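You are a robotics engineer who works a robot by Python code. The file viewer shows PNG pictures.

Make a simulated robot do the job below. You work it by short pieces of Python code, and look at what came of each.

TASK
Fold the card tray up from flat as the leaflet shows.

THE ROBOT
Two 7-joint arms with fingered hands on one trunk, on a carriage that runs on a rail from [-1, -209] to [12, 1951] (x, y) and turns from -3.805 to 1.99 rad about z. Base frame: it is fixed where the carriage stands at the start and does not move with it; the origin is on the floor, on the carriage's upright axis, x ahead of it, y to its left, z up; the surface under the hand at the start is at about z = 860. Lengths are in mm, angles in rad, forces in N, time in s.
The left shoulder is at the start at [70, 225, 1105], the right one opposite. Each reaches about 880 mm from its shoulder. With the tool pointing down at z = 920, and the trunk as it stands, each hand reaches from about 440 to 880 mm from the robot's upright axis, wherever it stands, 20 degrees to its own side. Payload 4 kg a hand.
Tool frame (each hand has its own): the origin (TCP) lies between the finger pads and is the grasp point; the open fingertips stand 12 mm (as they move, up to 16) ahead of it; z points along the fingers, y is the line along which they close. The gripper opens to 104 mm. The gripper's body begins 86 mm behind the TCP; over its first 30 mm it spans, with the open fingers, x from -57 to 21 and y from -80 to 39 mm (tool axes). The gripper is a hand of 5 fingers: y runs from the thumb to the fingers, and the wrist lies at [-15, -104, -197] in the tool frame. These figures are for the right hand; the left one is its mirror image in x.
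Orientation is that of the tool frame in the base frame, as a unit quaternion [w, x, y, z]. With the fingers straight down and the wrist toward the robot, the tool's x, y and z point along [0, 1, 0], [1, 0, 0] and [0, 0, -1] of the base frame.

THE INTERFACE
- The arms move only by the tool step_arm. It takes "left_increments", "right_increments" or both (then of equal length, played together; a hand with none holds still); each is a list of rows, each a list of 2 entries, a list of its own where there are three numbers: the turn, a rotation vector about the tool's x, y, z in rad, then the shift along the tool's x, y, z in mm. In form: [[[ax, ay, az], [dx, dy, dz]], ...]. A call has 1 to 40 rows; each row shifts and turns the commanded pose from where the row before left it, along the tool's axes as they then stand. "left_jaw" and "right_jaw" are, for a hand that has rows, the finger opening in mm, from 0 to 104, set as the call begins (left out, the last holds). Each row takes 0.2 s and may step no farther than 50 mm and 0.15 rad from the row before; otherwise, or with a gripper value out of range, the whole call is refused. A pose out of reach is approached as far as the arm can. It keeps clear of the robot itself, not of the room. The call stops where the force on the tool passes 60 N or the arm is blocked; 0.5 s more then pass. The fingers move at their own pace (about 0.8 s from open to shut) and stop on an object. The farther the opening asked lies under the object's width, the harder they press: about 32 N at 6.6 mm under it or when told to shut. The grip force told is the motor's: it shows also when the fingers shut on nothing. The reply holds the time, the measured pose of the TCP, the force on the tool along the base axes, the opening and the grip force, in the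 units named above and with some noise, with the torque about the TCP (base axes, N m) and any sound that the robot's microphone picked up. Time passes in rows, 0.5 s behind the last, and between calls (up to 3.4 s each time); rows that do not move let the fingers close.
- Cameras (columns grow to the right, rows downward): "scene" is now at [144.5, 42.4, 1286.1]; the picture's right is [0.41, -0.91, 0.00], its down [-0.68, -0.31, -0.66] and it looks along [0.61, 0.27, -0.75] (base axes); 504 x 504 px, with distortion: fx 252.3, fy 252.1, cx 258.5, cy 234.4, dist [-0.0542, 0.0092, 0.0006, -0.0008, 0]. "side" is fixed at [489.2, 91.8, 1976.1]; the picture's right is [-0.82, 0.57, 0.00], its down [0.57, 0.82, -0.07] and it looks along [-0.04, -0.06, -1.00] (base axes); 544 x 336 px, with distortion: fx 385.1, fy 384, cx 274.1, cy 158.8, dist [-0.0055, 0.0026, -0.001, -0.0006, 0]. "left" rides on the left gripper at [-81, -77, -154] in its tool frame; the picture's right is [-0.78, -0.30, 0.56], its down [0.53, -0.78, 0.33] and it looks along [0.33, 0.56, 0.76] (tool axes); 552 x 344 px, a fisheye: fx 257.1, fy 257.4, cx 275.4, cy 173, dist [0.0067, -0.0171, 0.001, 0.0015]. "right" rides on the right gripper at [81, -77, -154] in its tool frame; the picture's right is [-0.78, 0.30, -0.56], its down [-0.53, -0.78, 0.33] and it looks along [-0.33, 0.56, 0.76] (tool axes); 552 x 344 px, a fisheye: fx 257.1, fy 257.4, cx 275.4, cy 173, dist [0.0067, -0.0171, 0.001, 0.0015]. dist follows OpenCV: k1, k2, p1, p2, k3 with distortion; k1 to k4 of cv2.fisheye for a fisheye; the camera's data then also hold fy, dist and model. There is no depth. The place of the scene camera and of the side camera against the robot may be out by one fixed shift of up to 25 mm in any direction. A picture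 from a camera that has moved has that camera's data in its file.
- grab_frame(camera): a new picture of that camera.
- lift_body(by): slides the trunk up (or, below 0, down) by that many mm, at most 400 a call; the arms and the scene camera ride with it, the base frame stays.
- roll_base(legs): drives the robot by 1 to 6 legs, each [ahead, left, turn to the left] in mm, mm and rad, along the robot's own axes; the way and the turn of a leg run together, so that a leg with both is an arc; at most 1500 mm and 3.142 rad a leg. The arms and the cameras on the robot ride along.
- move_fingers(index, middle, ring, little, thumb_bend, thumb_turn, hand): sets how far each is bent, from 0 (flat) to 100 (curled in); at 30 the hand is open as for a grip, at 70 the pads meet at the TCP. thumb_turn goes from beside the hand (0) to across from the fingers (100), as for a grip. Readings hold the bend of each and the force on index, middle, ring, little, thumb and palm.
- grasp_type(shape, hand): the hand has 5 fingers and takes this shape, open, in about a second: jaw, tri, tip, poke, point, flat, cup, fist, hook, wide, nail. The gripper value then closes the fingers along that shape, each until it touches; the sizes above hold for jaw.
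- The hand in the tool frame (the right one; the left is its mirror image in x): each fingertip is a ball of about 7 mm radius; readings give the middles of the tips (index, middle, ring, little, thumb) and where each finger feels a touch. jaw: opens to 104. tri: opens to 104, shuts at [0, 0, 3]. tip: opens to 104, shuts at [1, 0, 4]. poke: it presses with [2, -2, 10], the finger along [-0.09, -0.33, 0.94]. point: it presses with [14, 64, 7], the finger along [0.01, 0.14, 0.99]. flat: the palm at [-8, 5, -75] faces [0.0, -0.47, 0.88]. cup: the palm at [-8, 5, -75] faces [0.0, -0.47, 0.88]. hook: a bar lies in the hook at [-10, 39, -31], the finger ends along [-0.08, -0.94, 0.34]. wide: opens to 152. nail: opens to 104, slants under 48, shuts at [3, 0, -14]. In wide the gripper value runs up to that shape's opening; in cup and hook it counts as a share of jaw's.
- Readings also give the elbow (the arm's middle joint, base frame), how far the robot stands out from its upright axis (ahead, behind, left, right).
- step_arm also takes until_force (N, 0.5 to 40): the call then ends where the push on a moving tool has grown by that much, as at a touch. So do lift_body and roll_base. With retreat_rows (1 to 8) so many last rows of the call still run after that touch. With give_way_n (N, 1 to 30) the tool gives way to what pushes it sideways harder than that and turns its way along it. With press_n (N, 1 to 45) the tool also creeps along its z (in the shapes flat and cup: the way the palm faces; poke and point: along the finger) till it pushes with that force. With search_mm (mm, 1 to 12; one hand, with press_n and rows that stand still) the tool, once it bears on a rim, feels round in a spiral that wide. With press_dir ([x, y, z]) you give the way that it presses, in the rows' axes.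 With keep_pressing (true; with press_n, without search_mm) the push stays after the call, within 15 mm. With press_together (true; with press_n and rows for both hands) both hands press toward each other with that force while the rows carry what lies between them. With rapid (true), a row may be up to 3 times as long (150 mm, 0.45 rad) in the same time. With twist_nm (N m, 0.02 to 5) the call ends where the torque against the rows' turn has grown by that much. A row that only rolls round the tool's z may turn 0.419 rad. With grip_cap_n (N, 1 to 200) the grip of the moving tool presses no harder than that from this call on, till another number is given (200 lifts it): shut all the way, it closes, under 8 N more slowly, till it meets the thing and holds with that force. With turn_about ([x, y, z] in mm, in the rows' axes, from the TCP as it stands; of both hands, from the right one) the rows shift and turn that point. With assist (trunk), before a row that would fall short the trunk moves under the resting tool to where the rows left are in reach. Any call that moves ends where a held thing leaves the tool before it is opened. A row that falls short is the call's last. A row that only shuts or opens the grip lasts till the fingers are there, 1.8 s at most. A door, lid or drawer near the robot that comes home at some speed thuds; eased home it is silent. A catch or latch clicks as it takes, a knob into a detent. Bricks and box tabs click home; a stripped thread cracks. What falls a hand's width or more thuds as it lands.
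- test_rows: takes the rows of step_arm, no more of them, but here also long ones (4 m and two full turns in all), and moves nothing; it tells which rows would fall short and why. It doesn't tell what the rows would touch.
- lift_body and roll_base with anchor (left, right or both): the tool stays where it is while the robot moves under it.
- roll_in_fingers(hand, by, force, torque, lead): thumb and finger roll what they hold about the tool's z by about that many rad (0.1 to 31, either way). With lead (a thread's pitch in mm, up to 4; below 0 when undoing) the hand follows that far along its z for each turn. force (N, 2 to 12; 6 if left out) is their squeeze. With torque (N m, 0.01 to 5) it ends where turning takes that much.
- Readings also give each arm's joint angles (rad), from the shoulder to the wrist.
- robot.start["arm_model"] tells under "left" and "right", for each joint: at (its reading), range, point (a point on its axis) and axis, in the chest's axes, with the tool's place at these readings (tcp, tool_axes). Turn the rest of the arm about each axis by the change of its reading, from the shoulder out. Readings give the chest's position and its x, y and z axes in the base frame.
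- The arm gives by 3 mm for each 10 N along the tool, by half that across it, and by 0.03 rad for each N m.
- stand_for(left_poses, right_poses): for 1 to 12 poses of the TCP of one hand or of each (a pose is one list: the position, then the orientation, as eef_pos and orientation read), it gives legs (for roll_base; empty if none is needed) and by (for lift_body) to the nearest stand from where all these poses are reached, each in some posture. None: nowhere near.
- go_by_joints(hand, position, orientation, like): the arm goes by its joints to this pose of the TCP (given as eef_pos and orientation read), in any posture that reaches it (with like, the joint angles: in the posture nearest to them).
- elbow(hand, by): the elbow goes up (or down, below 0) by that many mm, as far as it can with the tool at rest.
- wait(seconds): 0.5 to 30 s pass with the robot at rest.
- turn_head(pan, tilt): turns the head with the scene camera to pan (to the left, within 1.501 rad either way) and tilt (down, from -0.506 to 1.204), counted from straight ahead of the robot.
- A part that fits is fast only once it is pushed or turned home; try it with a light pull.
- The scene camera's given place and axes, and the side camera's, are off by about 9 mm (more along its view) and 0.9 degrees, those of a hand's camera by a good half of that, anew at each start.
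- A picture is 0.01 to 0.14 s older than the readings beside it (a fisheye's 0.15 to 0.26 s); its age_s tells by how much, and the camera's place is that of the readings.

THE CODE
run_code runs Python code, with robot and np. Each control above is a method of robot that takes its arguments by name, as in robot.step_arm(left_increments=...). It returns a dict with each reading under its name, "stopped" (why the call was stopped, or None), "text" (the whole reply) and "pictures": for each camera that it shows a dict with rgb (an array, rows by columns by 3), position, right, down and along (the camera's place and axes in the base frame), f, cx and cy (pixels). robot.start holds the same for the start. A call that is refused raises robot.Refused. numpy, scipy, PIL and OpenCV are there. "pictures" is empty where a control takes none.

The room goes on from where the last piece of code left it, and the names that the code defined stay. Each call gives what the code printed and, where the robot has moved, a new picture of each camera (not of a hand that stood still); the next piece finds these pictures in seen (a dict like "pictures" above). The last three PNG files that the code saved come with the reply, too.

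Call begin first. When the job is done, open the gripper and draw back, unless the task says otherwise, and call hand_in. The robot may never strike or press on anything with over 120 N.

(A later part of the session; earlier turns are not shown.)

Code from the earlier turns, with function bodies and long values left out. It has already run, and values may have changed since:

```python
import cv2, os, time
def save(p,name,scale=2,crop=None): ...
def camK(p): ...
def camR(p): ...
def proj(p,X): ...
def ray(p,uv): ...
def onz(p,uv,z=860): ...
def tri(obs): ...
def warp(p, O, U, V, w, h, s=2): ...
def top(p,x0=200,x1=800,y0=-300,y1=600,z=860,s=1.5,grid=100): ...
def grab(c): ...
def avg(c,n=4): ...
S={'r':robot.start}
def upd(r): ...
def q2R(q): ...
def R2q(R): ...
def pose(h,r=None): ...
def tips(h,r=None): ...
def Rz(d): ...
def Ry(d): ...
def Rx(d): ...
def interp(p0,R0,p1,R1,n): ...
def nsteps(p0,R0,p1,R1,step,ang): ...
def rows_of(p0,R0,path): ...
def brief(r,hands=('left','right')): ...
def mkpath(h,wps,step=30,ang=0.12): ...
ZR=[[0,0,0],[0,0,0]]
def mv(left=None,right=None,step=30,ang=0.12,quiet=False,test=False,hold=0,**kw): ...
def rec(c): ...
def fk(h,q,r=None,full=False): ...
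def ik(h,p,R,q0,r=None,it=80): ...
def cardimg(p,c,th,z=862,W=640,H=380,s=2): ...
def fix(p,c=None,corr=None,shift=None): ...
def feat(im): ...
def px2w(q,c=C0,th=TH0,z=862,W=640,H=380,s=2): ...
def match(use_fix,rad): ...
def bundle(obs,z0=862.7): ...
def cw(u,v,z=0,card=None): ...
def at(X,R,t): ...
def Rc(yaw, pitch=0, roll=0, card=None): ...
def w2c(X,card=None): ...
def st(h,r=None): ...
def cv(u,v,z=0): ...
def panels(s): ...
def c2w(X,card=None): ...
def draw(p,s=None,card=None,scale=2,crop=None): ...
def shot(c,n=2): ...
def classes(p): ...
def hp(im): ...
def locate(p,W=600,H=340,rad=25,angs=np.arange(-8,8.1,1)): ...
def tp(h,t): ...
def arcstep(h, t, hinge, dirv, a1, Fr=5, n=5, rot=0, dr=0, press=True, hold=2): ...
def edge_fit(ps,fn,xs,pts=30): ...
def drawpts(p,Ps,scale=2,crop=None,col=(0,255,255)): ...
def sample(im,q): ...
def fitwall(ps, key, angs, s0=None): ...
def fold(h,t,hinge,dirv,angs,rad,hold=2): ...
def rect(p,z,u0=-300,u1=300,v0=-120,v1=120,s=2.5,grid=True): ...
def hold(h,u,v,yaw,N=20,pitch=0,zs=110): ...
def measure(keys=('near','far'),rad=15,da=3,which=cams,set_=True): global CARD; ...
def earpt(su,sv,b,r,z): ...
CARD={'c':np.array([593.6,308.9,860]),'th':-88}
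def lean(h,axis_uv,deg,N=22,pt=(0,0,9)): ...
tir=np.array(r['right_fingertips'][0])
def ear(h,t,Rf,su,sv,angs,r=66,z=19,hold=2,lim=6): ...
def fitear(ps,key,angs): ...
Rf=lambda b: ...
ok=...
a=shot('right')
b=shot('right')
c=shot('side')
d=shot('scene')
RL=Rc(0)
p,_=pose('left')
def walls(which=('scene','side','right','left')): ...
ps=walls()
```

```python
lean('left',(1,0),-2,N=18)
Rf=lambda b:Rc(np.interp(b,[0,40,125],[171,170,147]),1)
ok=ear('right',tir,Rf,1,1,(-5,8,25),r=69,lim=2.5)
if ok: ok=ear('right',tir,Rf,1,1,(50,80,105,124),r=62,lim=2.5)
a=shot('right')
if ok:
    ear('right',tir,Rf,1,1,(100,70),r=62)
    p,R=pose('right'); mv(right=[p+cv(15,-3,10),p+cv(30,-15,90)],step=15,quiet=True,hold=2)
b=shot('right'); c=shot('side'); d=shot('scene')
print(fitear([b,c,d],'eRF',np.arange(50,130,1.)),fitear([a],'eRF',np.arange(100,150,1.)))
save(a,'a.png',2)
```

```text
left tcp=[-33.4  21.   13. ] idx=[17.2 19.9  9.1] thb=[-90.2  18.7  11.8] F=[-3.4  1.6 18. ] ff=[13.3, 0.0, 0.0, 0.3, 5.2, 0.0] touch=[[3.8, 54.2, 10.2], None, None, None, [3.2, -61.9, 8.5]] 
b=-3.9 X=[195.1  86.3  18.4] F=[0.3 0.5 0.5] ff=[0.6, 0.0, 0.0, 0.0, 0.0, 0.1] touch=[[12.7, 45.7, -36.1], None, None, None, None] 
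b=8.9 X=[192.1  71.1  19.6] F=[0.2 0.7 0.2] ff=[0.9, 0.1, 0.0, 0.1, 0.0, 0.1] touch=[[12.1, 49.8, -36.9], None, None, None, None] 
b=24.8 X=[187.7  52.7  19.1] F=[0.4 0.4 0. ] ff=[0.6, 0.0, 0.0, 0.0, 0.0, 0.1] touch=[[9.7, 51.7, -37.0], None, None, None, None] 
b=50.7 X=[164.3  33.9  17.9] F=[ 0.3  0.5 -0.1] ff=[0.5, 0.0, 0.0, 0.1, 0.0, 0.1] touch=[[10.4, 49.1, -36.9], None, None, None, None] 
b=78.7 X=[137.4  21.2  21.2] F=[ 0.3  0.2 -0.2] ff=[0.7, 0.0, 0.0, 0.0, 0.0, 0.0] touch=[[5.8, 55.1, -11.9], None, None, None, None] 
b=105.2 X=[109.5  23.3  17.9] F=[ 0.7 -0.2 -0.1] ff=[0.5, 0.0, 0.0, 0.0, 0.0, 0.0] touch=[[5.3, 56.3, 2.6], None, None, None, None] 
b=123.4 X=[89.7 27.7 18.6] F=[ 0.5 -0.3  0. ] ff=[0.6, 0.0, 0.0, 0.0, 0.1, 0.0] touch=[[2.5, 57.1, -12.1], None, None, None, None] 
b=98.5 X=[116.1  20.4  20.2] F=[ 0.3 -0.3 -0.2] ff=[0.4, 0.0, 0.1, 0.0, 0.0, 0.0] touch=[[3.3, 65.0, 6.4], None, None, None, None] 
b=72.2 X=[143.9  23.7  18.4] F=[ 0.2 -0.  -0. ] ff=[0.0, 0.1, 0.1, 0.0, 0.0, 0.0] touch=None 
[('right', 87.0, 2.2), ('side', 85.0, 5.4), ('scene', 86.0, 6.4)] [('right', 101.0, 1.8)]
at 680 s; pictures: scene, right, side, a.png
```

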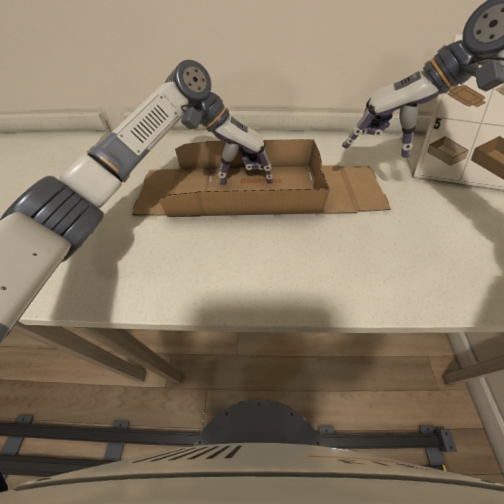

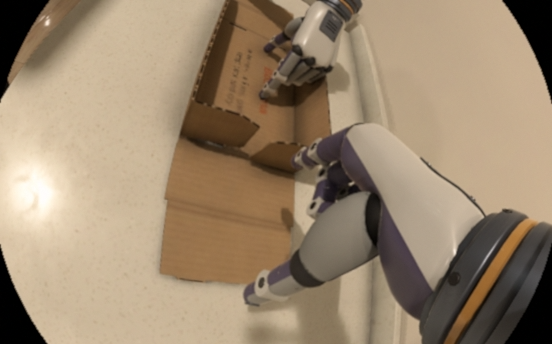

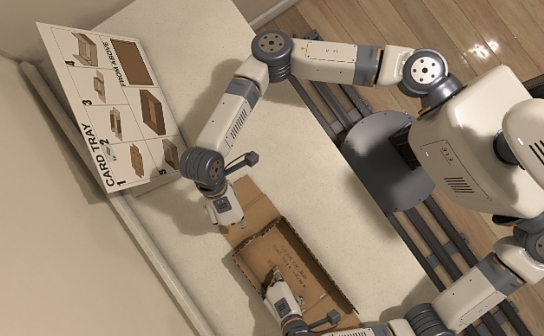

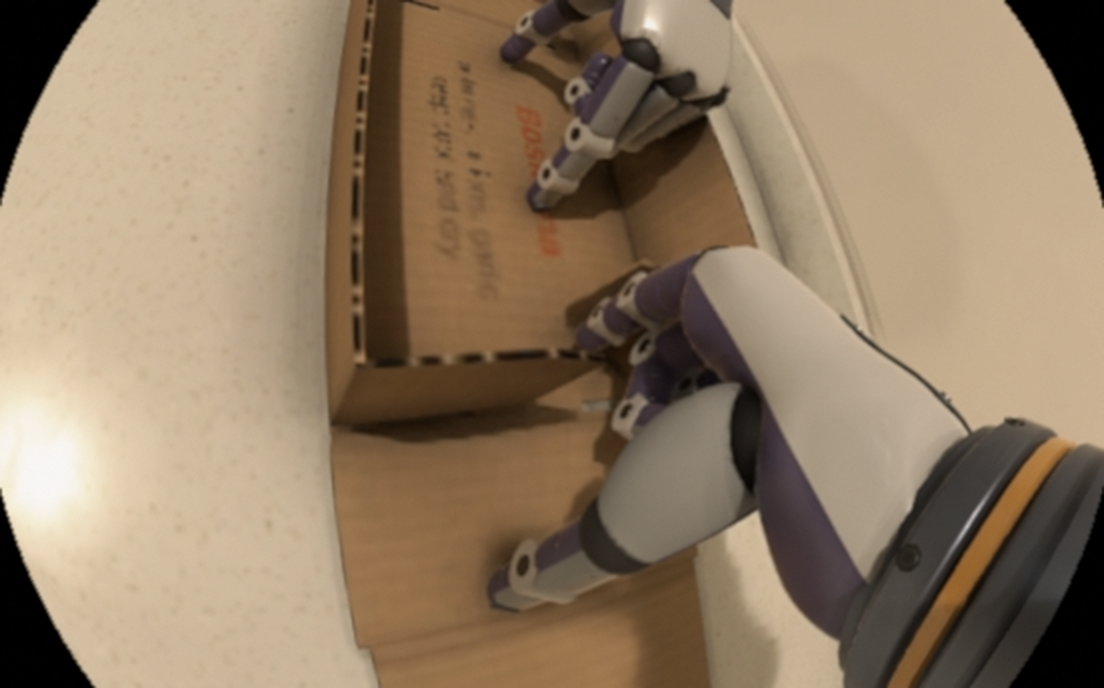

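```python
ST={'far':86.5,'near':86,'eRN':93,'eRF':86}
p,R=pose('left'); mv(left=[(p+cv(0,-10,15),Rc(0)),p+cv(0,-15,130),(cw(-230,-20,150),Rc(15))],step=15,quiet=True,hold=1)
ps=measure(da=2)
til=np.array(S['r']['left_fingertips'][0]); print(S['r']['left_fingertips'])
RR=Rc(180)
mv(right=[(cw(20,10,120),RR)],quiet=True)
mv(right=[(cw(20,10,40),RR),(cw(20,19,17),RR)],step=10,quiet=True,hold=1)
p,_=pose('right'); mv(right=[p+[0,0,-15]],step=3,until_force=3,quiet=True)
r=upd(robot.step_arm(right_increments=[ZR]*5,press_n=14,keep_pressing=True)); st('right')
lean('right',(1,0),-7,N=16)
ps=walls(('scene','side','left'))
```

```text
left 0.33 -88.15 [591.34 312.28] [('near', 86.5, 7.2), ('far', 86.5, 1.4)]
right 0.34 -87.4 [592.45 309.29] [('near', 86.0, 10.5), ('far', 86.5, 2.5)]
scene 0.47 -87.65 [596.4  310.46] [('near', 85.5, 6.0), ('far', 87.5, 3.1)]
side 0.5 -87.9 [593.44 309.34] [('near', 86.0, 7.0), ('far', 86.5, 12.1)]
{'c': array([594.26, 310.  , 860.  ]), 'th': -87.78023861873962}
[[0.2, 57.1, 2.9], [9.6, -4.5, -46.8], [24.1, -6.8, -56.0], [36.3, -8.8, -60.9], [0.0, -58.5, 2.8]]
right tcp=[18.4 20.8  9.6] idx=[-40.8  21.4   7.7] thb=[79.  22.4  8.1] F=[ 0.3  0.1 10. ] ff=[6.5, 0.1, 0.0, 0.1, 6.7, 0.1] touch=[[0.3, 58.5, 6.8], None, None, None, [-0.6, -60.2, 6.0]] 
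right tcp=[17.6 20.9  9.6] idx=[-38.2  20.5   7.6] thb=[78.1 20.9  8.2] F=[-0.7  1.4 16.2] ff=[8.2, 0.1, 0.1, 0.1, 8.7, 0.0] touch=[[0.4, 57.2, 7.2], None, None, None, [-0.9, -62.8, 6.5]] 
near [('scene', 87.0, 5.3), ('side', 85.5, 6.5), ('left', 84.0, 8.0)] 
far [('scene', 95.5, 1.4), ('side', 87.0, 1.7), ('left', 83.0, 1.4)]
at 701 s; pictures: scene, right, left, side
```

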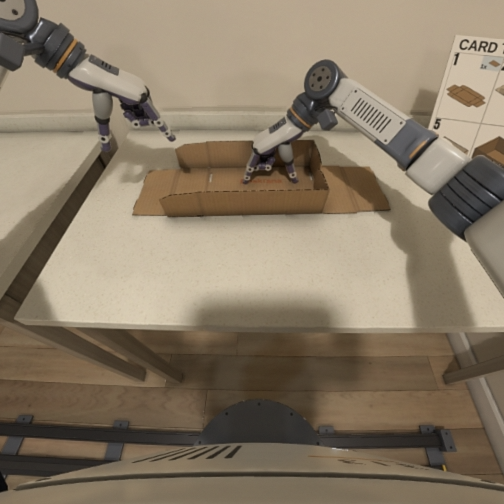

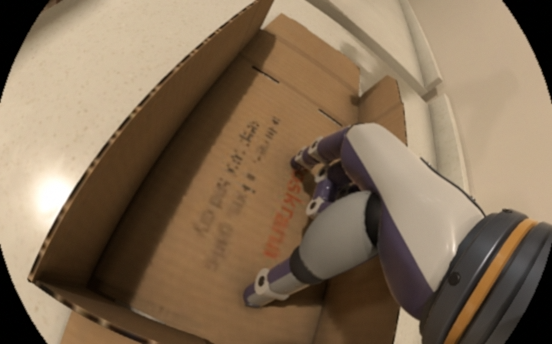

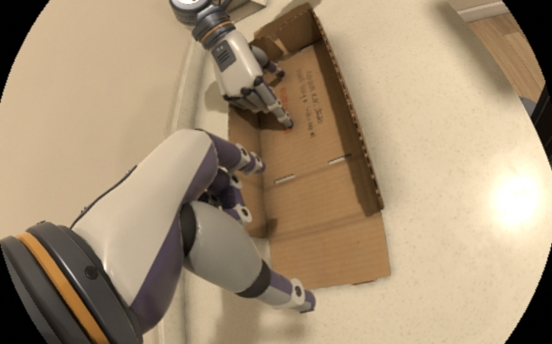

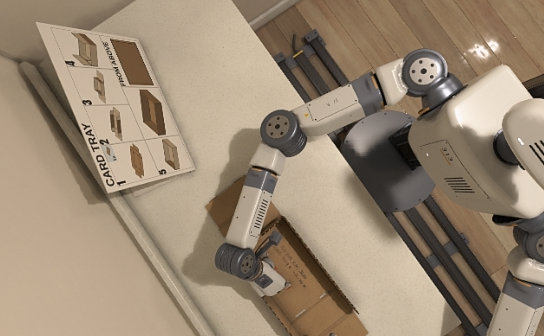

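```python
Rf=lambda b:Rc(np.interp(b,[0,40,125],[8,10,33]),1)
mv(left=[at(earpt(-1,1,-22,70,115),Rf(0),til)],quiet=True)
mv(left=[at(earpt(-1,1,-22,70,19),Rf(0),til)],step=10,quiet=True,hold=1); st('left')
ok=ear('left',til,Rf,-1,1,(-5,8,25),r=69,lim=2.5)
if ok: ok=ear('left',til,Rf,-1,1,(50,80,105,126),r=62,lim=2.5)
if ok:
    ear('left',til,Rf,-1,1,(100,70),r=62)
    p,R=pose('left'); mv(left=[p+cv(-15,-3,10),p+cv(-30,-15,90)],step=15,quiet=True,hold=2)
b=shot('left'); c=shot('side'); d=shot('scene'); e=shot('right')
print(fitear([b,c,d,e],'eLF',np.arange(50,130,1.)))
```

```text
left tcp=[-244.5   97.6   21.3] idx=[-188.   105.6   17.4] thb=[-302.5   89.5   19.6] F=[-0.6  0.2 -0.6] ff=[0.0, 0.1, 0.0, 0.0, 0.0, 0.1] touch=None 
b=-5.4 X=[-195.9   88.2   20.1] F=[-0.3  0.2  0.3] ff=[0.5, 0.0, 0.0, 0.0, 0.0, 0.1] touch=[[-12.9, 49.0, -34.8], None, None, None, None] 
b=7.6 X=[-193.4   72.5   17.7] F=[-0.1  0.9 -0. ] ff=[0.6, 0.0, 0.0, 0.0, 0.0, 0.0] touch=[[-12.6, 46.8, -36.8], None, None, None, None] 
b=26.7 X=[-187.8   50.1   18.1] F=[-0.5  0.5  0.1] ff=[0.9, 0.1, 0.0, 0.0, 0.1, 0.0] touch=[[-9.6, 52.1, -35.6], None, None, None, None] 
b=49.6 X=[-163.8   36.4   20.9] F=[-0.2  0.5 -0. ] ff=[0.7, 0.1, 0.1, 0.1, 0.1, 0.0] touch=[[-10.5, 49.8, -36.9], None, None, None, None] 
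b=78.9 X=[-137.2   20.7   17.7] F=[-0.5  0.1 -0.1] ff=[0.5, 0.1, 0.0, 0.1, 0.1, 0.0] touch=[[-5.8, 55.1, -13.1], None, None, None, None] 
b=105.1 X=[-109.3   22.5   19.6] F=[-0.7  0.1 -0.4] ff=[0.8, 0.1, 0.1, 0.1, 0.0, 0.1] touch=[[-4.3, 57.3, 1.2], None, None, None, None] 
b=126.7 X=[-88.2  31.6  18.1] F=[-0.8 -0.4 -0.1] ff=[0.9, 0.0, 0.1, 0.1, 0.0, 0.0] touch=[[4.9, 55.9, 9.2], None, None, None, None] 
b=100.1 X=[-114.2   19.1   20.6] F=[-0.3 -0.4 -0.1] ff=[0.3, 0.0, 0.0, 0.0, 0.0, 0.1] touch=[[-2.9, 65.0, 7.0], None, None, None, None] 
b=69.6 X=[-146.6   24.3   19.4] F=[0.2 0.  0.1] ff=[0.0, 0.0, 0.0, 0.1, 0.0, 0.1] touch=None 
[('left', 90.0, 2.3), ('side', 91.0, 4.4), ('scene', 91.0, 6.3), ('right', 89.0, 3.4)]
at 729 s; pictures: scene, right, left, side
```

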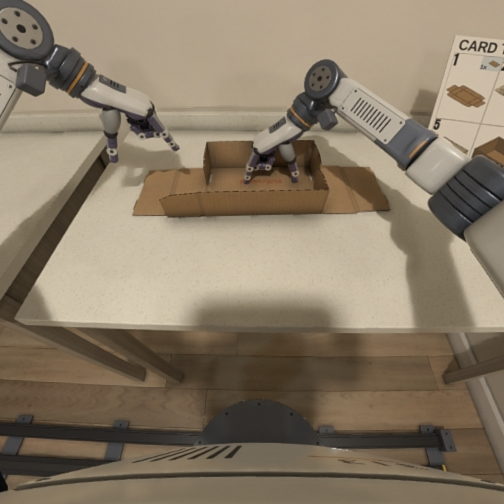

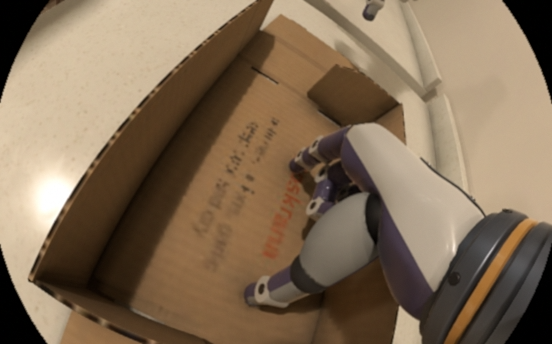

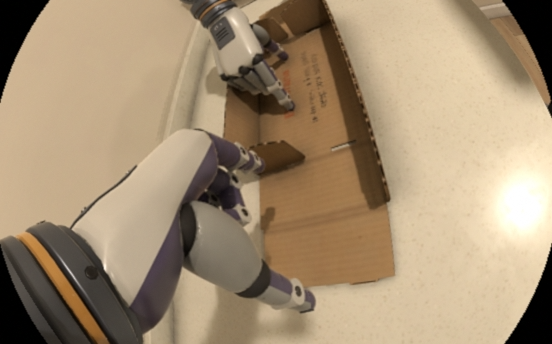

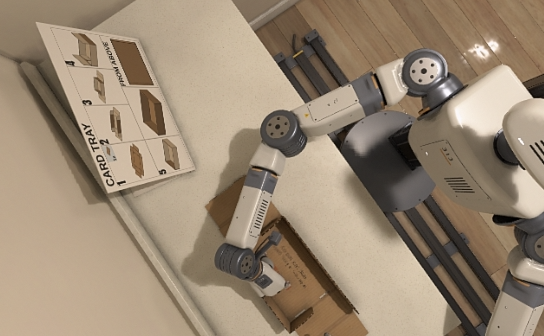

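```python
ST={'far':86.5,'near':86,'eRN':93,'eRF':86,'eLF':90}
p,R=pose('right'); RR=Rc(180)
mv(right=[(p+cv(0,-8,12),RR),(cw(12,-45,22),RR),(cw(12,-60,17),RR)],step=8,quiet=True,hold=1)
p,_=pose('right'); mv(right=[p+[0,0,-15]],step=3,until_force=3,quiet=True)
r=upd(robot.step_arm(right_increments=[ZR]*5,press_n=14,keep_pressing=True)); st('right')
lean('right',(1,0),4,N=16)
ps=walls(('scene','side','left'))
Rf=lambda b:Rc(np.interp(b,[0,110],[55,12]),2)
mv(left=[at(earpt(-1,-1,-22,68,115),Rf(0),til)],quiet=True)
mv(left=[at(earpt(-1,-1,-22,68,19),Rf(0),til)],step=10,quiet=True,hold=1); st('left')
ok=ear('left',til,Rf,-1,-1,(-3,10,25),r=67,lim=2.5)
if ok: ok=ear('left',til,Rf,-1,-1,(50,80,105,124),r=62,lim=2.5)
if ok:
    ear('left',til,Rf,-1,-1,(100,70),r=62)
    p,R=pose('left'); mv(left=[p+cv(-15,-3,10),p+cv(-30,0,90)],step=15,quiet=True,hold=2)
b=shot('left'); c=shot('side'); d=shot('scene'); e=shot('right')
print(fitear([b,c,d,e],'eLN',np.arange(50,130,1.)),fitear([b,c,d,e],'eLF',np.arange(50,130,1.)))
```

```text
right tcp=[ 15.4 -61.8  11.9] idx=[-33.3 -61.7   8.9] thb=[ 75.2 -61.7   9.7] F=[ 3.4 -0.9 11.7] ff=[13.1, 0.0, 0.0, 0.0, 1.1, 0.0] touch=[[3.0, 54.2, 10.7], None, None, None, [-0.4, -59.7, 7.6]] 
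right tcp=[ 14.6 -62.2  11.6] idx=[-34.1 -61.9   8.7] thb=[ 73.3 -61.8   8.8] F=[ 4.2 -1.  16. ] ff=[14.4, 0.0, 0.1, 0.1, 2.0, 0.0] touch=[[2.1, 54.9, 10.0], None, None, None, [-0.4, -59.4, 7.6]] 
near [('scene', 87.0, 1.6), ('side', 85.5, 2.0), ('left', 84.5, 3.3)] 
far [('scene', 104.5, 1.4), ('side', 88.0, 5.8), ('left', 88.5, 2.1)]
left tcp=[-221.7 -155.3   23.7] idx=[-187.4 -107.    20.1] thb=[-255.5 -203.6   24. ] F=[-0.3 -0.4 -0.5] ff=[0.0, 0.0, 0.0, 0.0, 0.1, 0.1] touch=None 
b=-2.0 X=[-190.7  -83.8   18.9] F=[-0.1 -0.2 -0.1] ff=[0.3, 0.0, 0.1, 0.0, 0.0, 0.0] touch=None 
b=10.2 X=[-190.1  -69.9   19.5] F=[ 0.  -0.9 -0.3] ff=[0.8, 0.1, 0.0, 0.0, 0.1, 0.0] touch=[[4.2, 62.2, 5.9], None, None, None, None] 
b=24.7 X=[-187.8  -52.8   19.2] F=[-0.5 -0.5 -0. ] ff=[0.8, 0.0, 0.0, 0.0, 0.0, 0.1] touch=[[5.7, 65.2, 5.7], None, None, None, None] 
b=50.1 X=[-164.7  -34.3   19.2] F=[-0.7 -0.4 -0. ] ff=[1.0, 0.0, 0.0, 0.1, 0.1, 0.0] touch=[[-1.8, 58.3, -12.3], None, None, None, None] 
b=80.4 X=[-135.6  -20.6   19.6] F=[-0.5 -0.1 -0.2] ff=[0.8, 0.0, 0.0, 0.0, 0.0, 0.1] touch=[[-5.0, 56.0, -12.1], None, None, None, None] 
b=104.5 X=[-109.8  -21.8   18.3] F=[-0.6  0.5  0.1] ff=[0.8, 0.0, 0.0, 0.1, 0.0, 0.0] touch=[[-7.5, 53.5, -11.6], None, None, None, None] 
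b=123.7 X=[-91.  -30.1  19.7] F=[-1.   0.2 -0.1] ff=[0.9, 0.1, 0.1, 0.1, 0.0, 0.0] touch=[[-7.3, 54.2, -11.8], None, None, None, None] 
b=101.0 X=[-113.5  -20.9   18.8] F=[-0.1 -0.1  0. ] ff=[0.3, 0.1, 0.1, 0.0, 0.1, 0.0] touch=[[-4.3, 66.6, 6.6], None, None, None, None] 
b=69.4 X=[-147.1  -23.5   19.9] F=[ 0.1 -0.2  0.4] ff=[0.0, 0.0, 0.1, 0.0, 0.0, 0.0] touch=None 
[('left', 90.0, 3.5), ('side', 88.0, 4.6), ('scene', 88.0, 1.8), ('right', 129.0, 1.4)] [('left', 91.0, 2.1), ('side', 90.0, 3.5), ('scene', 90.0, 5.8), ('right', 89.0, 2.4)]
at 764 s; pictures: scene, right, left, side
```

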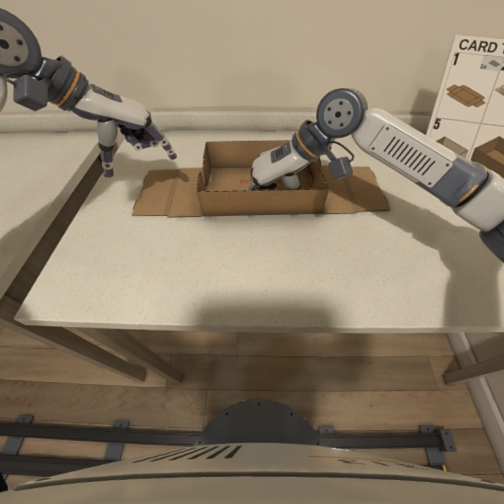

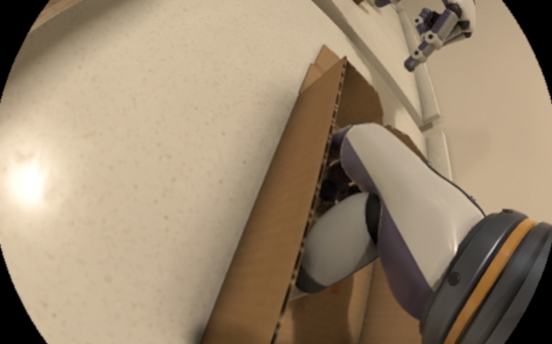

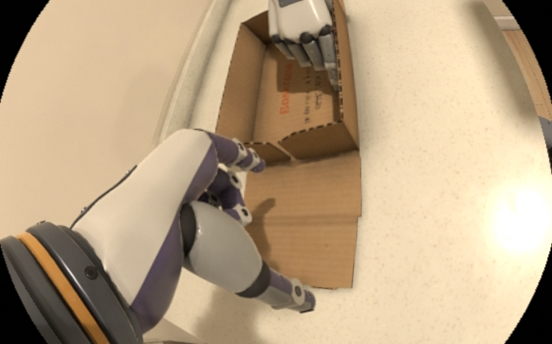

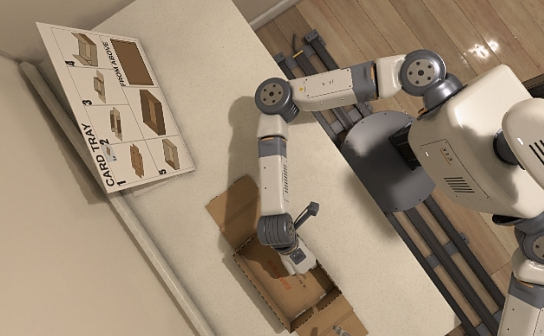

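```python
ST={'far':88,'near':86,'eRN':93,'eRF':86,'eLF':90,'eLN':89}
p,R=pose('right'); RR=Rc(180)
mv(right=[(p+cv(0,10,12),RR),(cw(15,-15,30),RR),(cw(15,-15,130),RR),(cw(170,-30,160),Rc(160))],step=12,quiet=True,hold=1)
p,R=pose('left'); mv(left=[(cw(-260,0,130),Rc(10))],quiet=True)
r=upd(robot.grasp_type(shape='nail',hand='left'))
r=upd(robot.step_arm(left_increments=[ZR]*6,left_jaw=44))
r=upd(robot.move_fingers(hand='left',index=100,middle=100,ring=100,little=100)); r=upd(robot.wait(seconds=1)); print(r['left_fingertips'])
ttl=np.array(r['left_fingertips'][4]); NTL=np.array([0,-25,-7.2])
ps=measure(da=2)
hold('right',25,-15,180,N=20,pitch=-1)
def nailin(h,tt,u,v,yaw,pitch=3,lim=5):
    R=Rc(yaw,pitch); d=np.array([np.cos(np.radians(yaw)),np.sin(np.radians(yaw))])
    X=np.array([u,v])-d*16
    mv(**{h:[at(cw(*X,60),R,tt)]},quiet=True); mv(**{h:[at(cw(*X,16),R,tt)]},step=12,hold=1,quiet=True)
    p,_=pose(h); mv(**{h:[p+[0,0,-18]]},step=2,until_force=2.5,quiet=True); st(h)
    dn=[float(x) for x in R.T@[0,0,-1]]
    for k in (6,3,3,2,2,2):
        p,_=pose(h); r=mv(**{h:[p+cv(*(d*k))]},step=1.5,press_n=3,press_dir=dn,quiet=True,hold=3); st(h)
        if abs((np.array(r[h+'_mean force'])@Rz(CARD['th']))[:2]@d)>lim-1: break
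nailin('left',ttl,-277.5,0,0)
```

```text
[[-6.5, -6.0, -56.6], [10.6, -7.3, -56.6], [25.6, -9.0, -61.9], [36.0, -9.0, -66.7], [-0.5, -29.7, -14.9]]
left 0.2 -87.03 [592.68 301.91] [('near', 87.5, 7.1), ('far', 87.0, 3.1)]
right 0.41 -87.78 [593.26 309.96] [('near', 87.5, 6.8), ('far', 93.5, 1.1)]
scene 0.44 -88.28 [597.23 311.09] [('near', 85.5, 3.8), ('far', 89.5, 1.8)]
side 0.43 -87.53 [593.26 309.96] [('near', 87.0, 5.3), ('far', 87.0, 6.5)]
{'c': array([594.7 , 310.37, 860.  ]), 'th': -87.87616366893778}
right tcp=[ 21.  -15.6   9. ] idx=[-36.1 -13.9   7.3] thb=[ 82.  -15.    6.4] F=[-0.1 -0.6 15.7] ff=[8.0, 0.1, 0.0, 0.1, 12.0, 0.0] touch=[[1.8, 58.4, 8.2], None, None, None, [-0.7, -61.9, 6.2]] 
left tcp=[-263.9    0.3   -7.9] idx=[-267.1   -5.4   50.3] thb=[-292.8   -0.1    8.6] F=[-0.  -0.7  2.4] ff=[0.0, 0.0, 0.0, 0.1, 1.3, 0.1] touch=[None, None, None, None, [1.3, -24.2, -6.9]] stopped in row 6 (left hand): the force on the tool changed by as much as was asked; the commanded pose now lies on the row's line, as far along as the tool got
left tcp=[-259.     1.2   -8.5] idx=[-262.1   -4.5   49.7] thb=[-287.8    0.9    8. ] F=[-1.7  0.1  3.1] ff=[0.1, 0.0, 0.0, 0.0, 3.3, 0.0] touch=[None, None, None, None, [1.8, -24.6, -7.2]] 
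left tcp=[-256.2    0.9   -7.7] idx=[-259.3   -4.8   50.5] thb=[-285.     0.6    8.8] F=[-2.8 -0.1  2.8] ff=[0.1, 0.1, 0.1, 0.1, 3.5, 0.0] touch=[None, None, None, None, [-0.7, -24.8, -7.7]] 
left tcp=[-255.     0.2   -7.2] idx=[-258.    -5.4   51. ] thb=[-284.9   -0.6    8.7] F=[-5.9 -0.1  3.8] ff=[0.0, 0.1, 0.0, 0.1, 6.8, 0.0] touch=[None, None, None, None, [-0.7, -25.8, -8.2]]
at 799 s; pictures: scene, right, left, side
```

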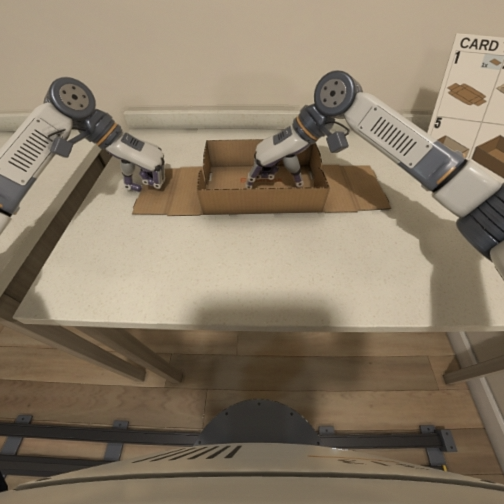

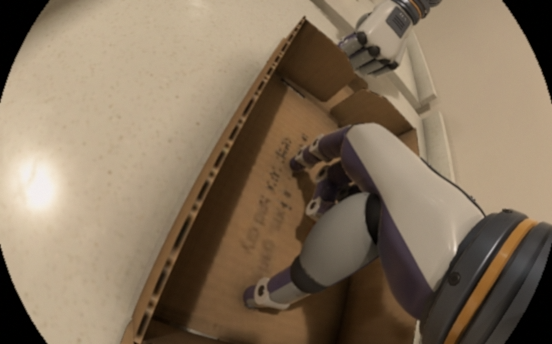

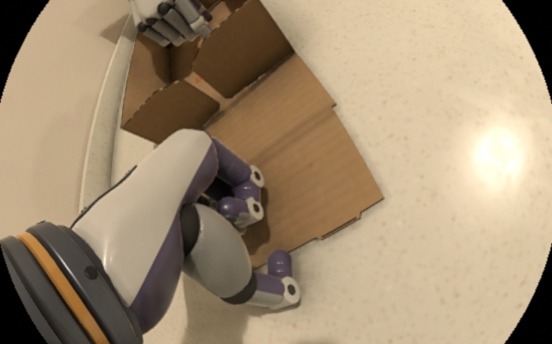

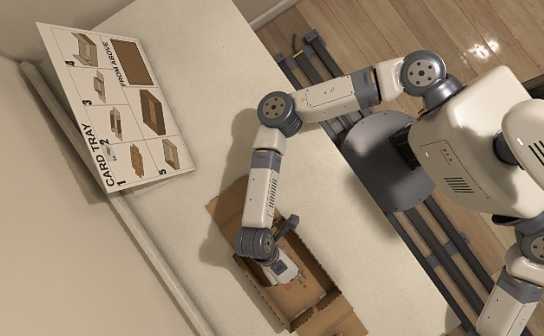

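```python
for a1 in (5,11,18,26,34):
    fr,ft=arcstep('left',NTL,(-206,0,2),(-1,0),a1,Fr=6,n=5)
    if S['r'].get('left_touch') is None: break
save(shot('scene'),'a.png',5,(90,100,290,240))
```

```text
a=2.8 r=73.1 Fr=5.6 Ft=-0.2 ff=[0.0, 0.1, 0.0, 0.0, 5.7, 0.1] touch=[None, None, None, None, [0.4, -27.0, -6.1]] 
a=11.7 r=73.3 Fr=6.2 Ft=-1.1 ff=[0.0, 0.1, 0.0, 0.0, 5.9, 0.0] touch=[None, None, None, None, [1.9, -26.5, -5.0]] 
a=18.4 r=73.4 Fr=6.5 Ft=-1.5 ff=[0.0, 0.0, 0.1, 0.0, 6.8, 0.1] touch=[None, None, None, None, [1.7, -28.4, -5.1]] 
a=25.2 r=74.0 Fr=6.9 Ft=-2.1 ff=[0.0, 0.1, 0.0, 0.1, 6.4, 0.0] touch=[None, None, None, None, [2.0, -27.8, -4.4]] 
a=34.5 r=74.4 Fr=6.1 Ft=-1.7 ff=[0.0, 0.1, 0.0, 0.0, 5.8, 0.1] touch=[None, None, None, None, [2.6, -27.1, -5.3]]
at 810 s; pictures: scene, left, side, a.png
```

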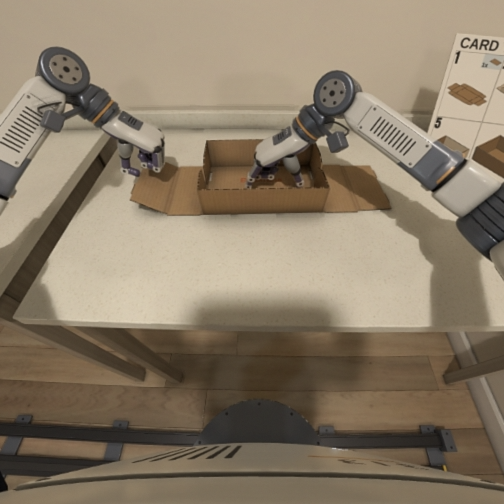

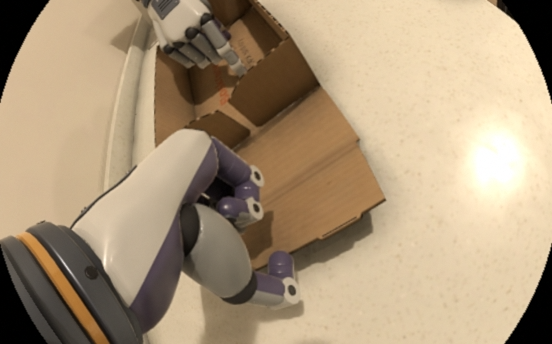

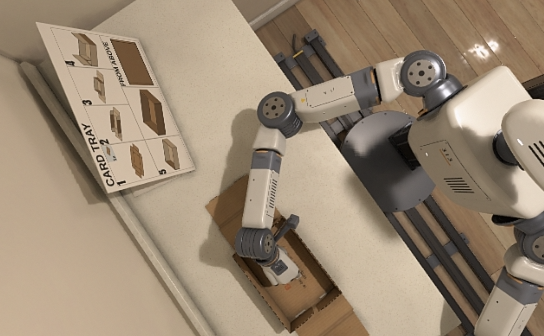

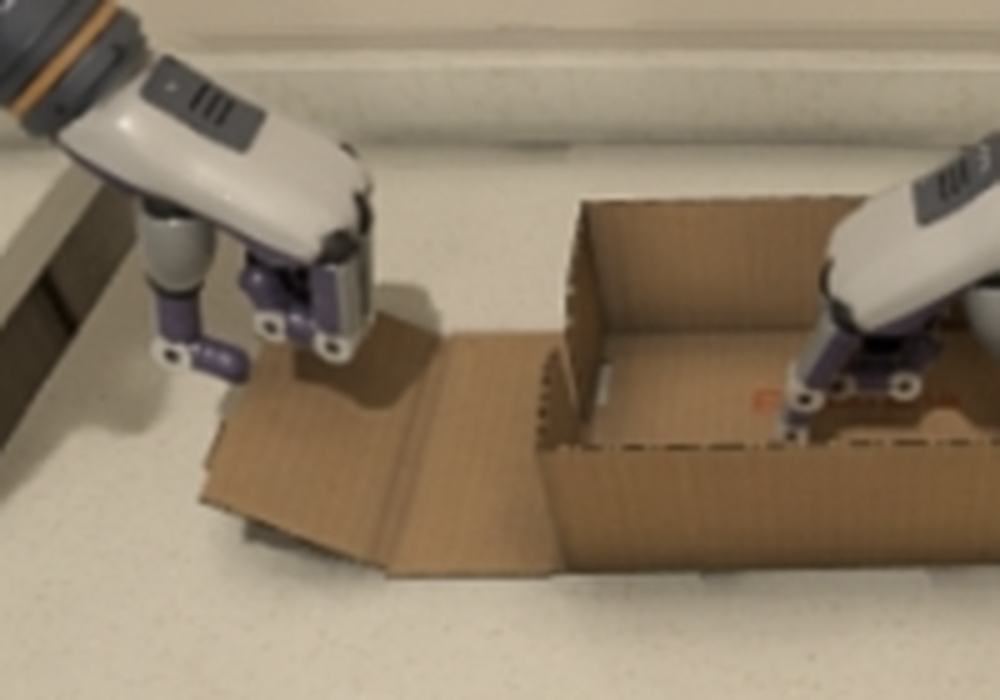

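```python
for a1 in (42,50,58):
    fr,ft=arcstep('left',NTL,(-206,0,2),(-1,0),a1,Fr=7.5,n=5)
    if S['r'].get('left_touch') is None: break
else:
    for a1 in (45,35):
        fr,ft=arcstep('left',NTL,(-206,0,2),(-1,0),a1,Fr=4,n=5,hold=4)
        if S['r'].get('left_touch') is None: break
p,R=pose('left'); mv(left=[p+cv(-22,0,8)],step=4,quiet=True,hold=3); st('left')
a=shot('scene',3)
Ls=[[[-206-72*np.cos(np.radians(t)),v,2+72*np.sin(np.radians(t))] for v in (-75,75)] for t in (10,20,30)]
Ls+=[[[-206,-78,2],[-206-72*np.cos(np.radians(t)),-75,2+72*np.sin(np.radians(t))]] for t in (10,20,30)]
save(drawpts(a,Ls,6,(90,110,260,240)),'a.png',1)
```

```text
a=42.9 r=74.0 Fr=7.1 Ft=-2.4 ff=[0.0, 0.1, 0.0, 0.0, 7.3, 0.1] touch=[None, None, None, None, [2.7, -26.6, -5.2]] 
a=50.2 r=74.1 Fr=7.4 Ft=-2.2 ff=[0.0, 0.0, 0.0, 0.0, 7.4, 0.0] touch=[None, None, None, None, [1.8, -27.6, -5.9]] 
a=58.7 r=76.1 Fr=7.5 Ft=-2.1 ff=[0.0, 0.0, 0.1, 0.0, 7.4, 0.1] touch=[None, None, None, None, [1.8, -26.3, -5.6]] 
a=44.5 r=74.7 Fr=3.8 Ft=-1.0 ff=[0.1, 0.0, 0.0, 0.1, 4.0, 0.1] touch=[None, None, None, None, [2.2, -26.0, -5.0]] 
a=35.0 r=76.8 Fr=3.8 Ft=-0.5 ff=[0.0, 0.0, 0.0, 0.0, 3.4, 0.1] touch=[None, None, None, None, [1.8, -26.0, -5.5]] 
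left tcp=[-262.2    1.4   42.7] idx=[-265.3   -4.4  100.9] thb=[-291.1    0.4   59.1] F=[0.2 0.3 0. ] ff=[0.0, 0.0, 0.1, 0.0, 0.0, 0.1] touch=None
at 824 s; pictures: scene, left, side, a.png
```

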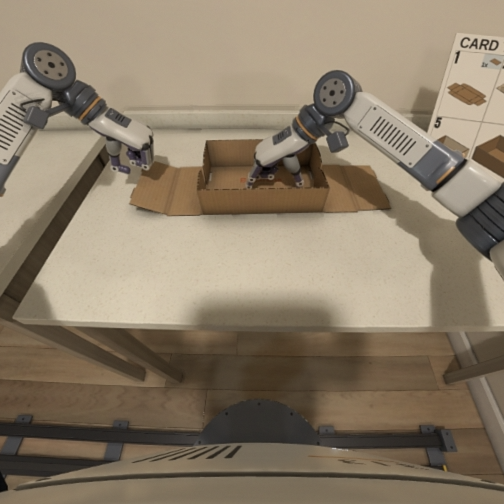

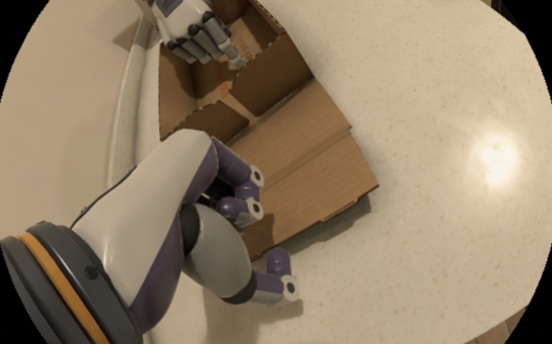

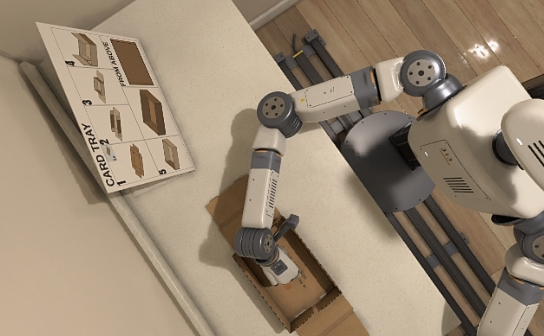

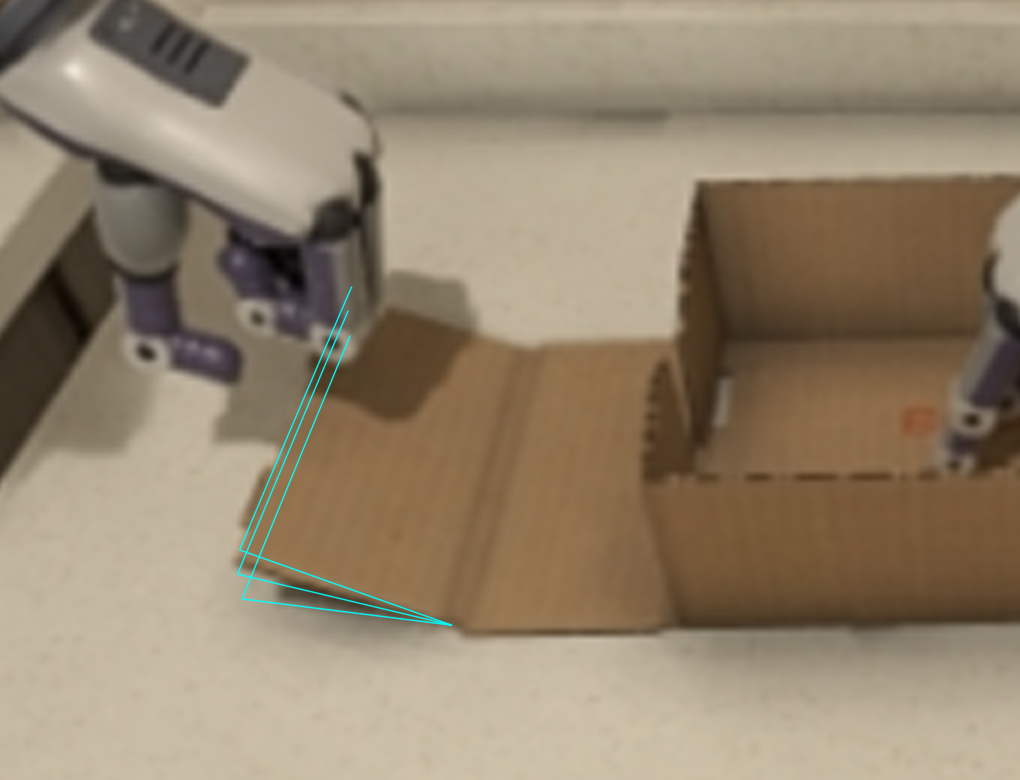

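```python
RL=Rc(0,-5)
mv(left=[at(cw(-294,0,55),RL,ttl),at(cw(-292,0,14),RL,ttl)],step=8,quiet=True,hold=1); st('left')
mv(left=[at(cw(-262,0,14),RL,ttl)],step=4,quiet=True,hold=2); st('left')
HL=(-126.8,0,2)
ok=fold('left',ttl,HL,(-1,0),(12,24,38,54,70),134)
a=shot('scene'); save(a,'a.png',5,(90,60,290,240)); st('right')
```

```text
left tcp=[-261.9    0.     3.3] idx=[-273.3   -6.    60.4] thb=[-292.9   -1.    15.4] F=[ 0.   0.5 -0.1] ff=[0.1, 0.1, 0.0, 0.1, 0.0, 0.0] touch=None 
left tcp=[-232.     1.2    1.2] idx=[-243.4   -5.4   58.3] thb=[-263.     0.    13.3] F=[-1.1  0.1  0.6] ff=[0.1, 0.1, 0.1, 0.1, 1.6, 0.0] touch=[None, None, None, None, [2.9, -39.3, -32.9]] 
a=12.6 r=133.4 Fr=0.9 Ft=-0.2 ff=[0.0, 0.0, 0.0, 0.0, 1.1, 0.0] touch=[None, None, None, None, [3.1, -40.1, -33.2]] 
a=23.7 r=133.7 Fr=-0.1 Ft=-0.7 ff=[0.1, 0.1, 0.1, 0.1, 0.7, 0.0] touch=[None, None, None, None, [-0.9, -24.5, -19.1]] 
a=37.7 r=133.6 Fr=0.4 Ft=-0.8 ff=[0.0, 0.0, 0.0, 0.1, 1.2, 0.1] touch=[None, None, None, None, [0.4, -24.0, -17.2]] 
a=53.8 r=135.1 Fr=0.5 Ft=-1.3 ff=[0.0, 0.1, 0.1, 0.0, 1.1, 0.0] touch=[None, None, None, None, [-1.4, -23.0, -15.4]] 
a=70.3 r=133.8 Fr=0.6 Ft=-1.1 ff=[0.1, 0.0, 0.1, 0.1, 1.1, 0.1] touch=[None, None, None, None, [1.3, -23.8, -10.1]] 
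right tcp=[ 19.6 -15.   12. ] idx=[-34.8 -15.5  10. ] thb=[ 81.6 -15.7  11.2] F=[ 0.6  0.4 20.8] ff=[9.9, 0.0, 0.1, 0.1, 11.2, 0.0] touch=[[3.0, 58.9, 9.5], None, None, None, [5.0, -67.3, 6.7]]
at 839 s; pictures: scene, left, side, a.png
```

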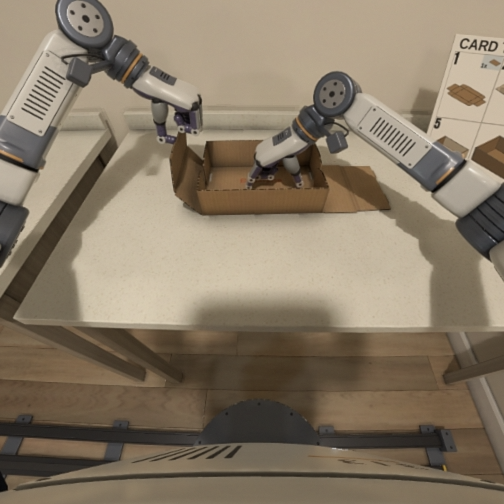

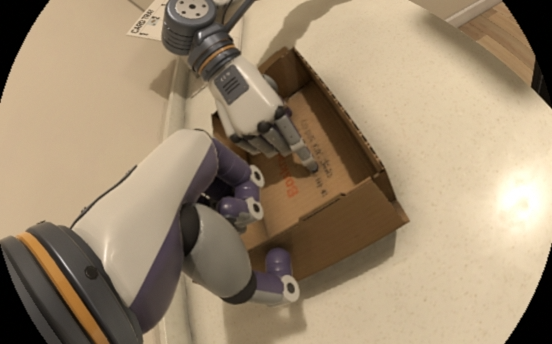

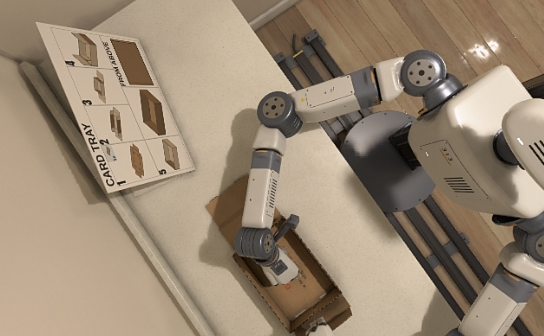

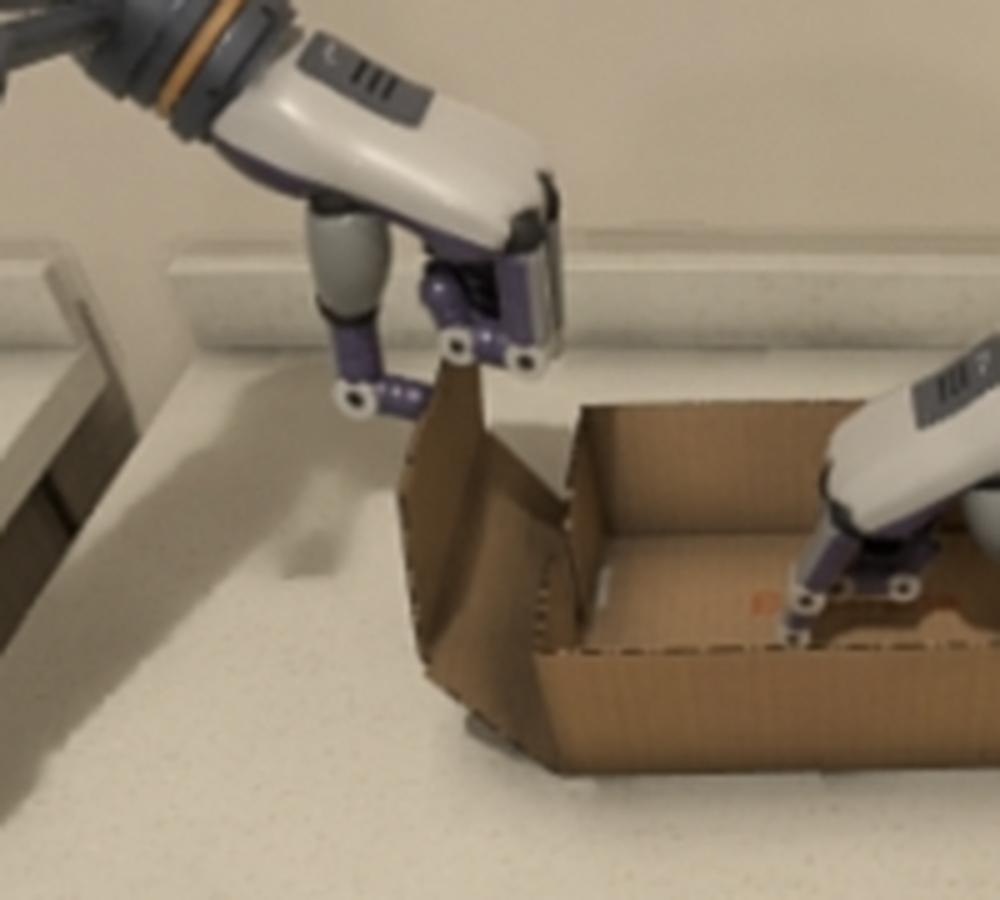

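```python
ok=fold('left',ttl,HL,(-1,0),(84,94,101,106),131,hold=4)
a=shot('scene',3); ST.update(endL=90,inL=45)
save(np.hstack([draw(a,scale=4,crop=(130,60,290,240)),cv2.resize(a['rgb'][60:240,130:290],None,fx=4,fy=4,interpolation=cv2.INTER_CUBIC)]),'a.png',1)
```

```text
a=84.3 r=132.1 Fr=1.0 Ft=-0.8 ff=[0.0, 0.0, 0.0, 0.0, 0.9, 0.0] touch=[None, None, None, None, [2.1, -25.4, -5.8]] 
a=93.7 r=130.4 Fr=0.5 Ft=-0.7 ff=[0.0, 0.0, 0.0, 0.0, 0.9, 0.0] touch=[None, None, None, None, [3.5, -24.2, -5.7]] 
a=101.0 r=131.3 Fr=0.4 Ft=-0.4 ff=[0.0, 0.1, 0.1, 0.0, 0.8, 0.0] touch=[None, None, None, None, [2.7, -24.4, -7.2]] 
a=105.8 r=130.6 Fr=0.5 Ft=-1.7 ff=[0.0, 0.0, 0.0, 0.0, 1.5, 0.0] touch=[None, None, None, None, [2.7, -25.1, -7.3]]
at 850 s; pictures: scene, left, side, a.png
```

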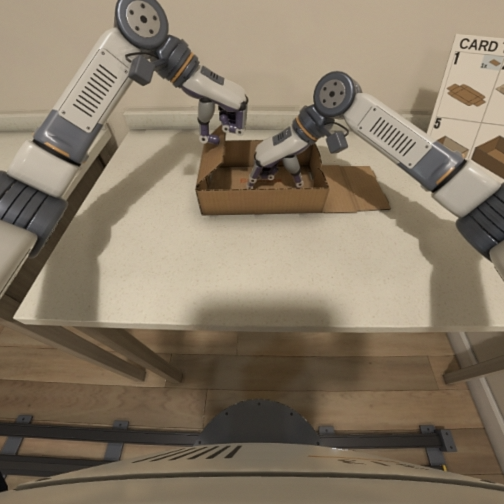

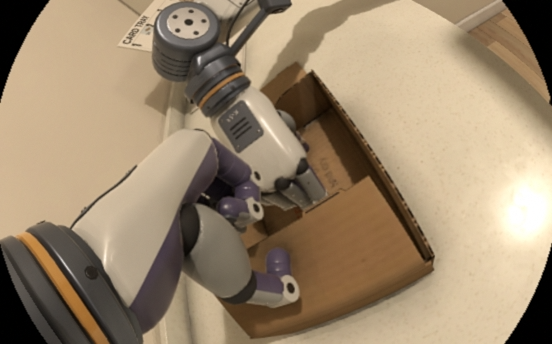

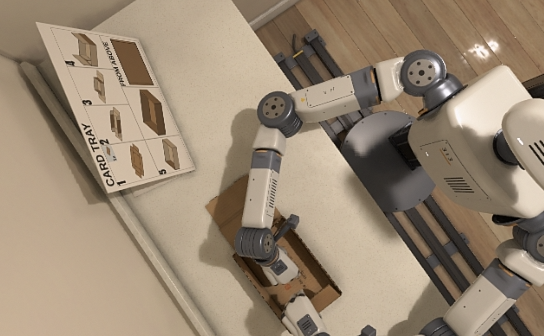

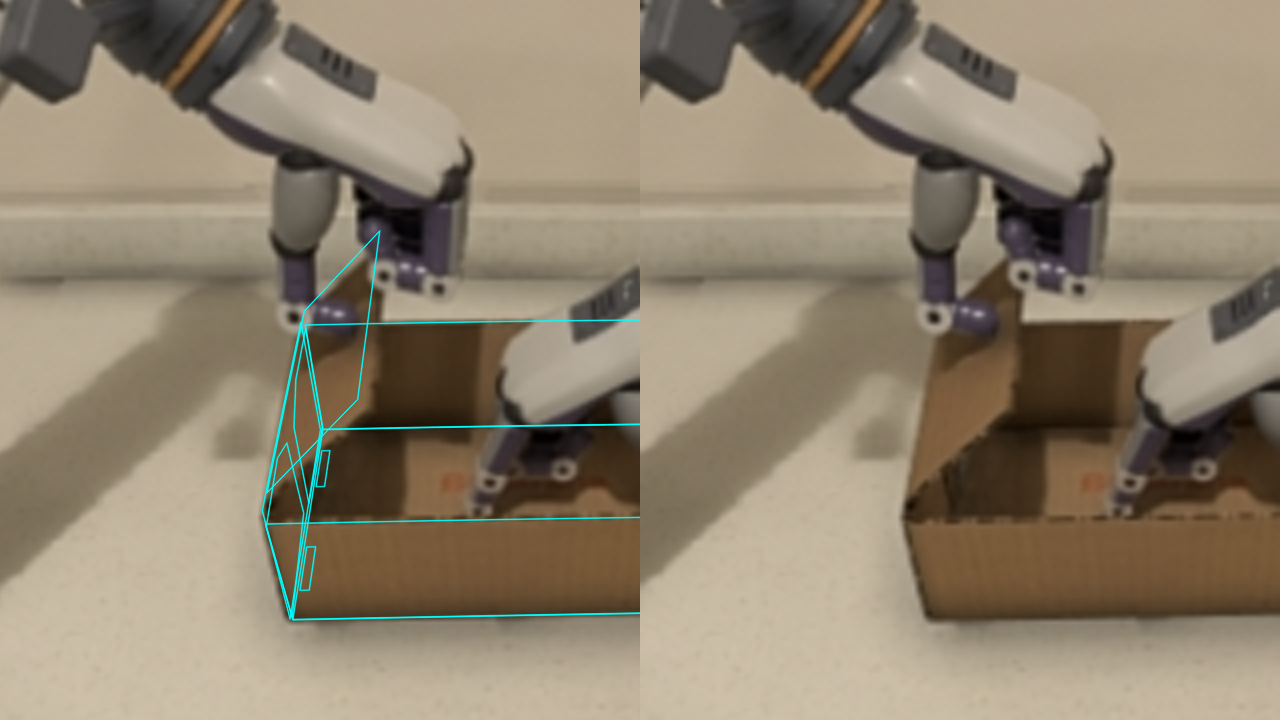

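```python
for a1 in (92,80,70,62,55):
    fold('left',ttl,HL,(-1,0),(a1,),134,hold=2)
    if S['r'].get('left_touch') is None and a1<75: break
p,R=pose('left'); mv(left=[p+cv(-5,0,30),p+cv(-50,0,55)],step=8,quiet=True,hold=2); st('left')
a=shot('scene',3); ST.update(endL=60,inL=28)
save(np.hstack([draw(a,scale=4,crop=(130,60,290,240)),cv2.resize(a['rgb'][60:240,130:290],None,fx=4,fy=4,interpolation=cv2.INTER_CUBIC)]),'a.png',1)
```

```text
a=92.3 r=134.7 Fr=0.4 Ft=-0.7 ff=[0.0, 0.0, 0.1, 0.1, 0.6, 0.0] touch=[None, None, None, None, [2.8, -24.0, -7.8]] 
a=79.9 r=132.0 Fr=-0.1 Ft=-0.1 ff=[0.1, 0.0, 0.0, 0.0, 0.1, 0.0] touch=None 
a=70.0 r=134.6 Fr=0.5 Ft=-0.1 ff=[0.0, 0.1, 0.0, 0.0, 0.1, 0.0] touch=None 
left tcp=[-192.5   -0.9  170.9] idx=[-203.9   -7.5  228. ] thb=[-224.5   -1.3  182.8] F=[-0.2 -0.1  0.3] ff=[0.0, 0.0, 0.0, 0.0, 0.0, 0.1] touch=None
at 860 s; pictures: scene, left, side, a.png
```

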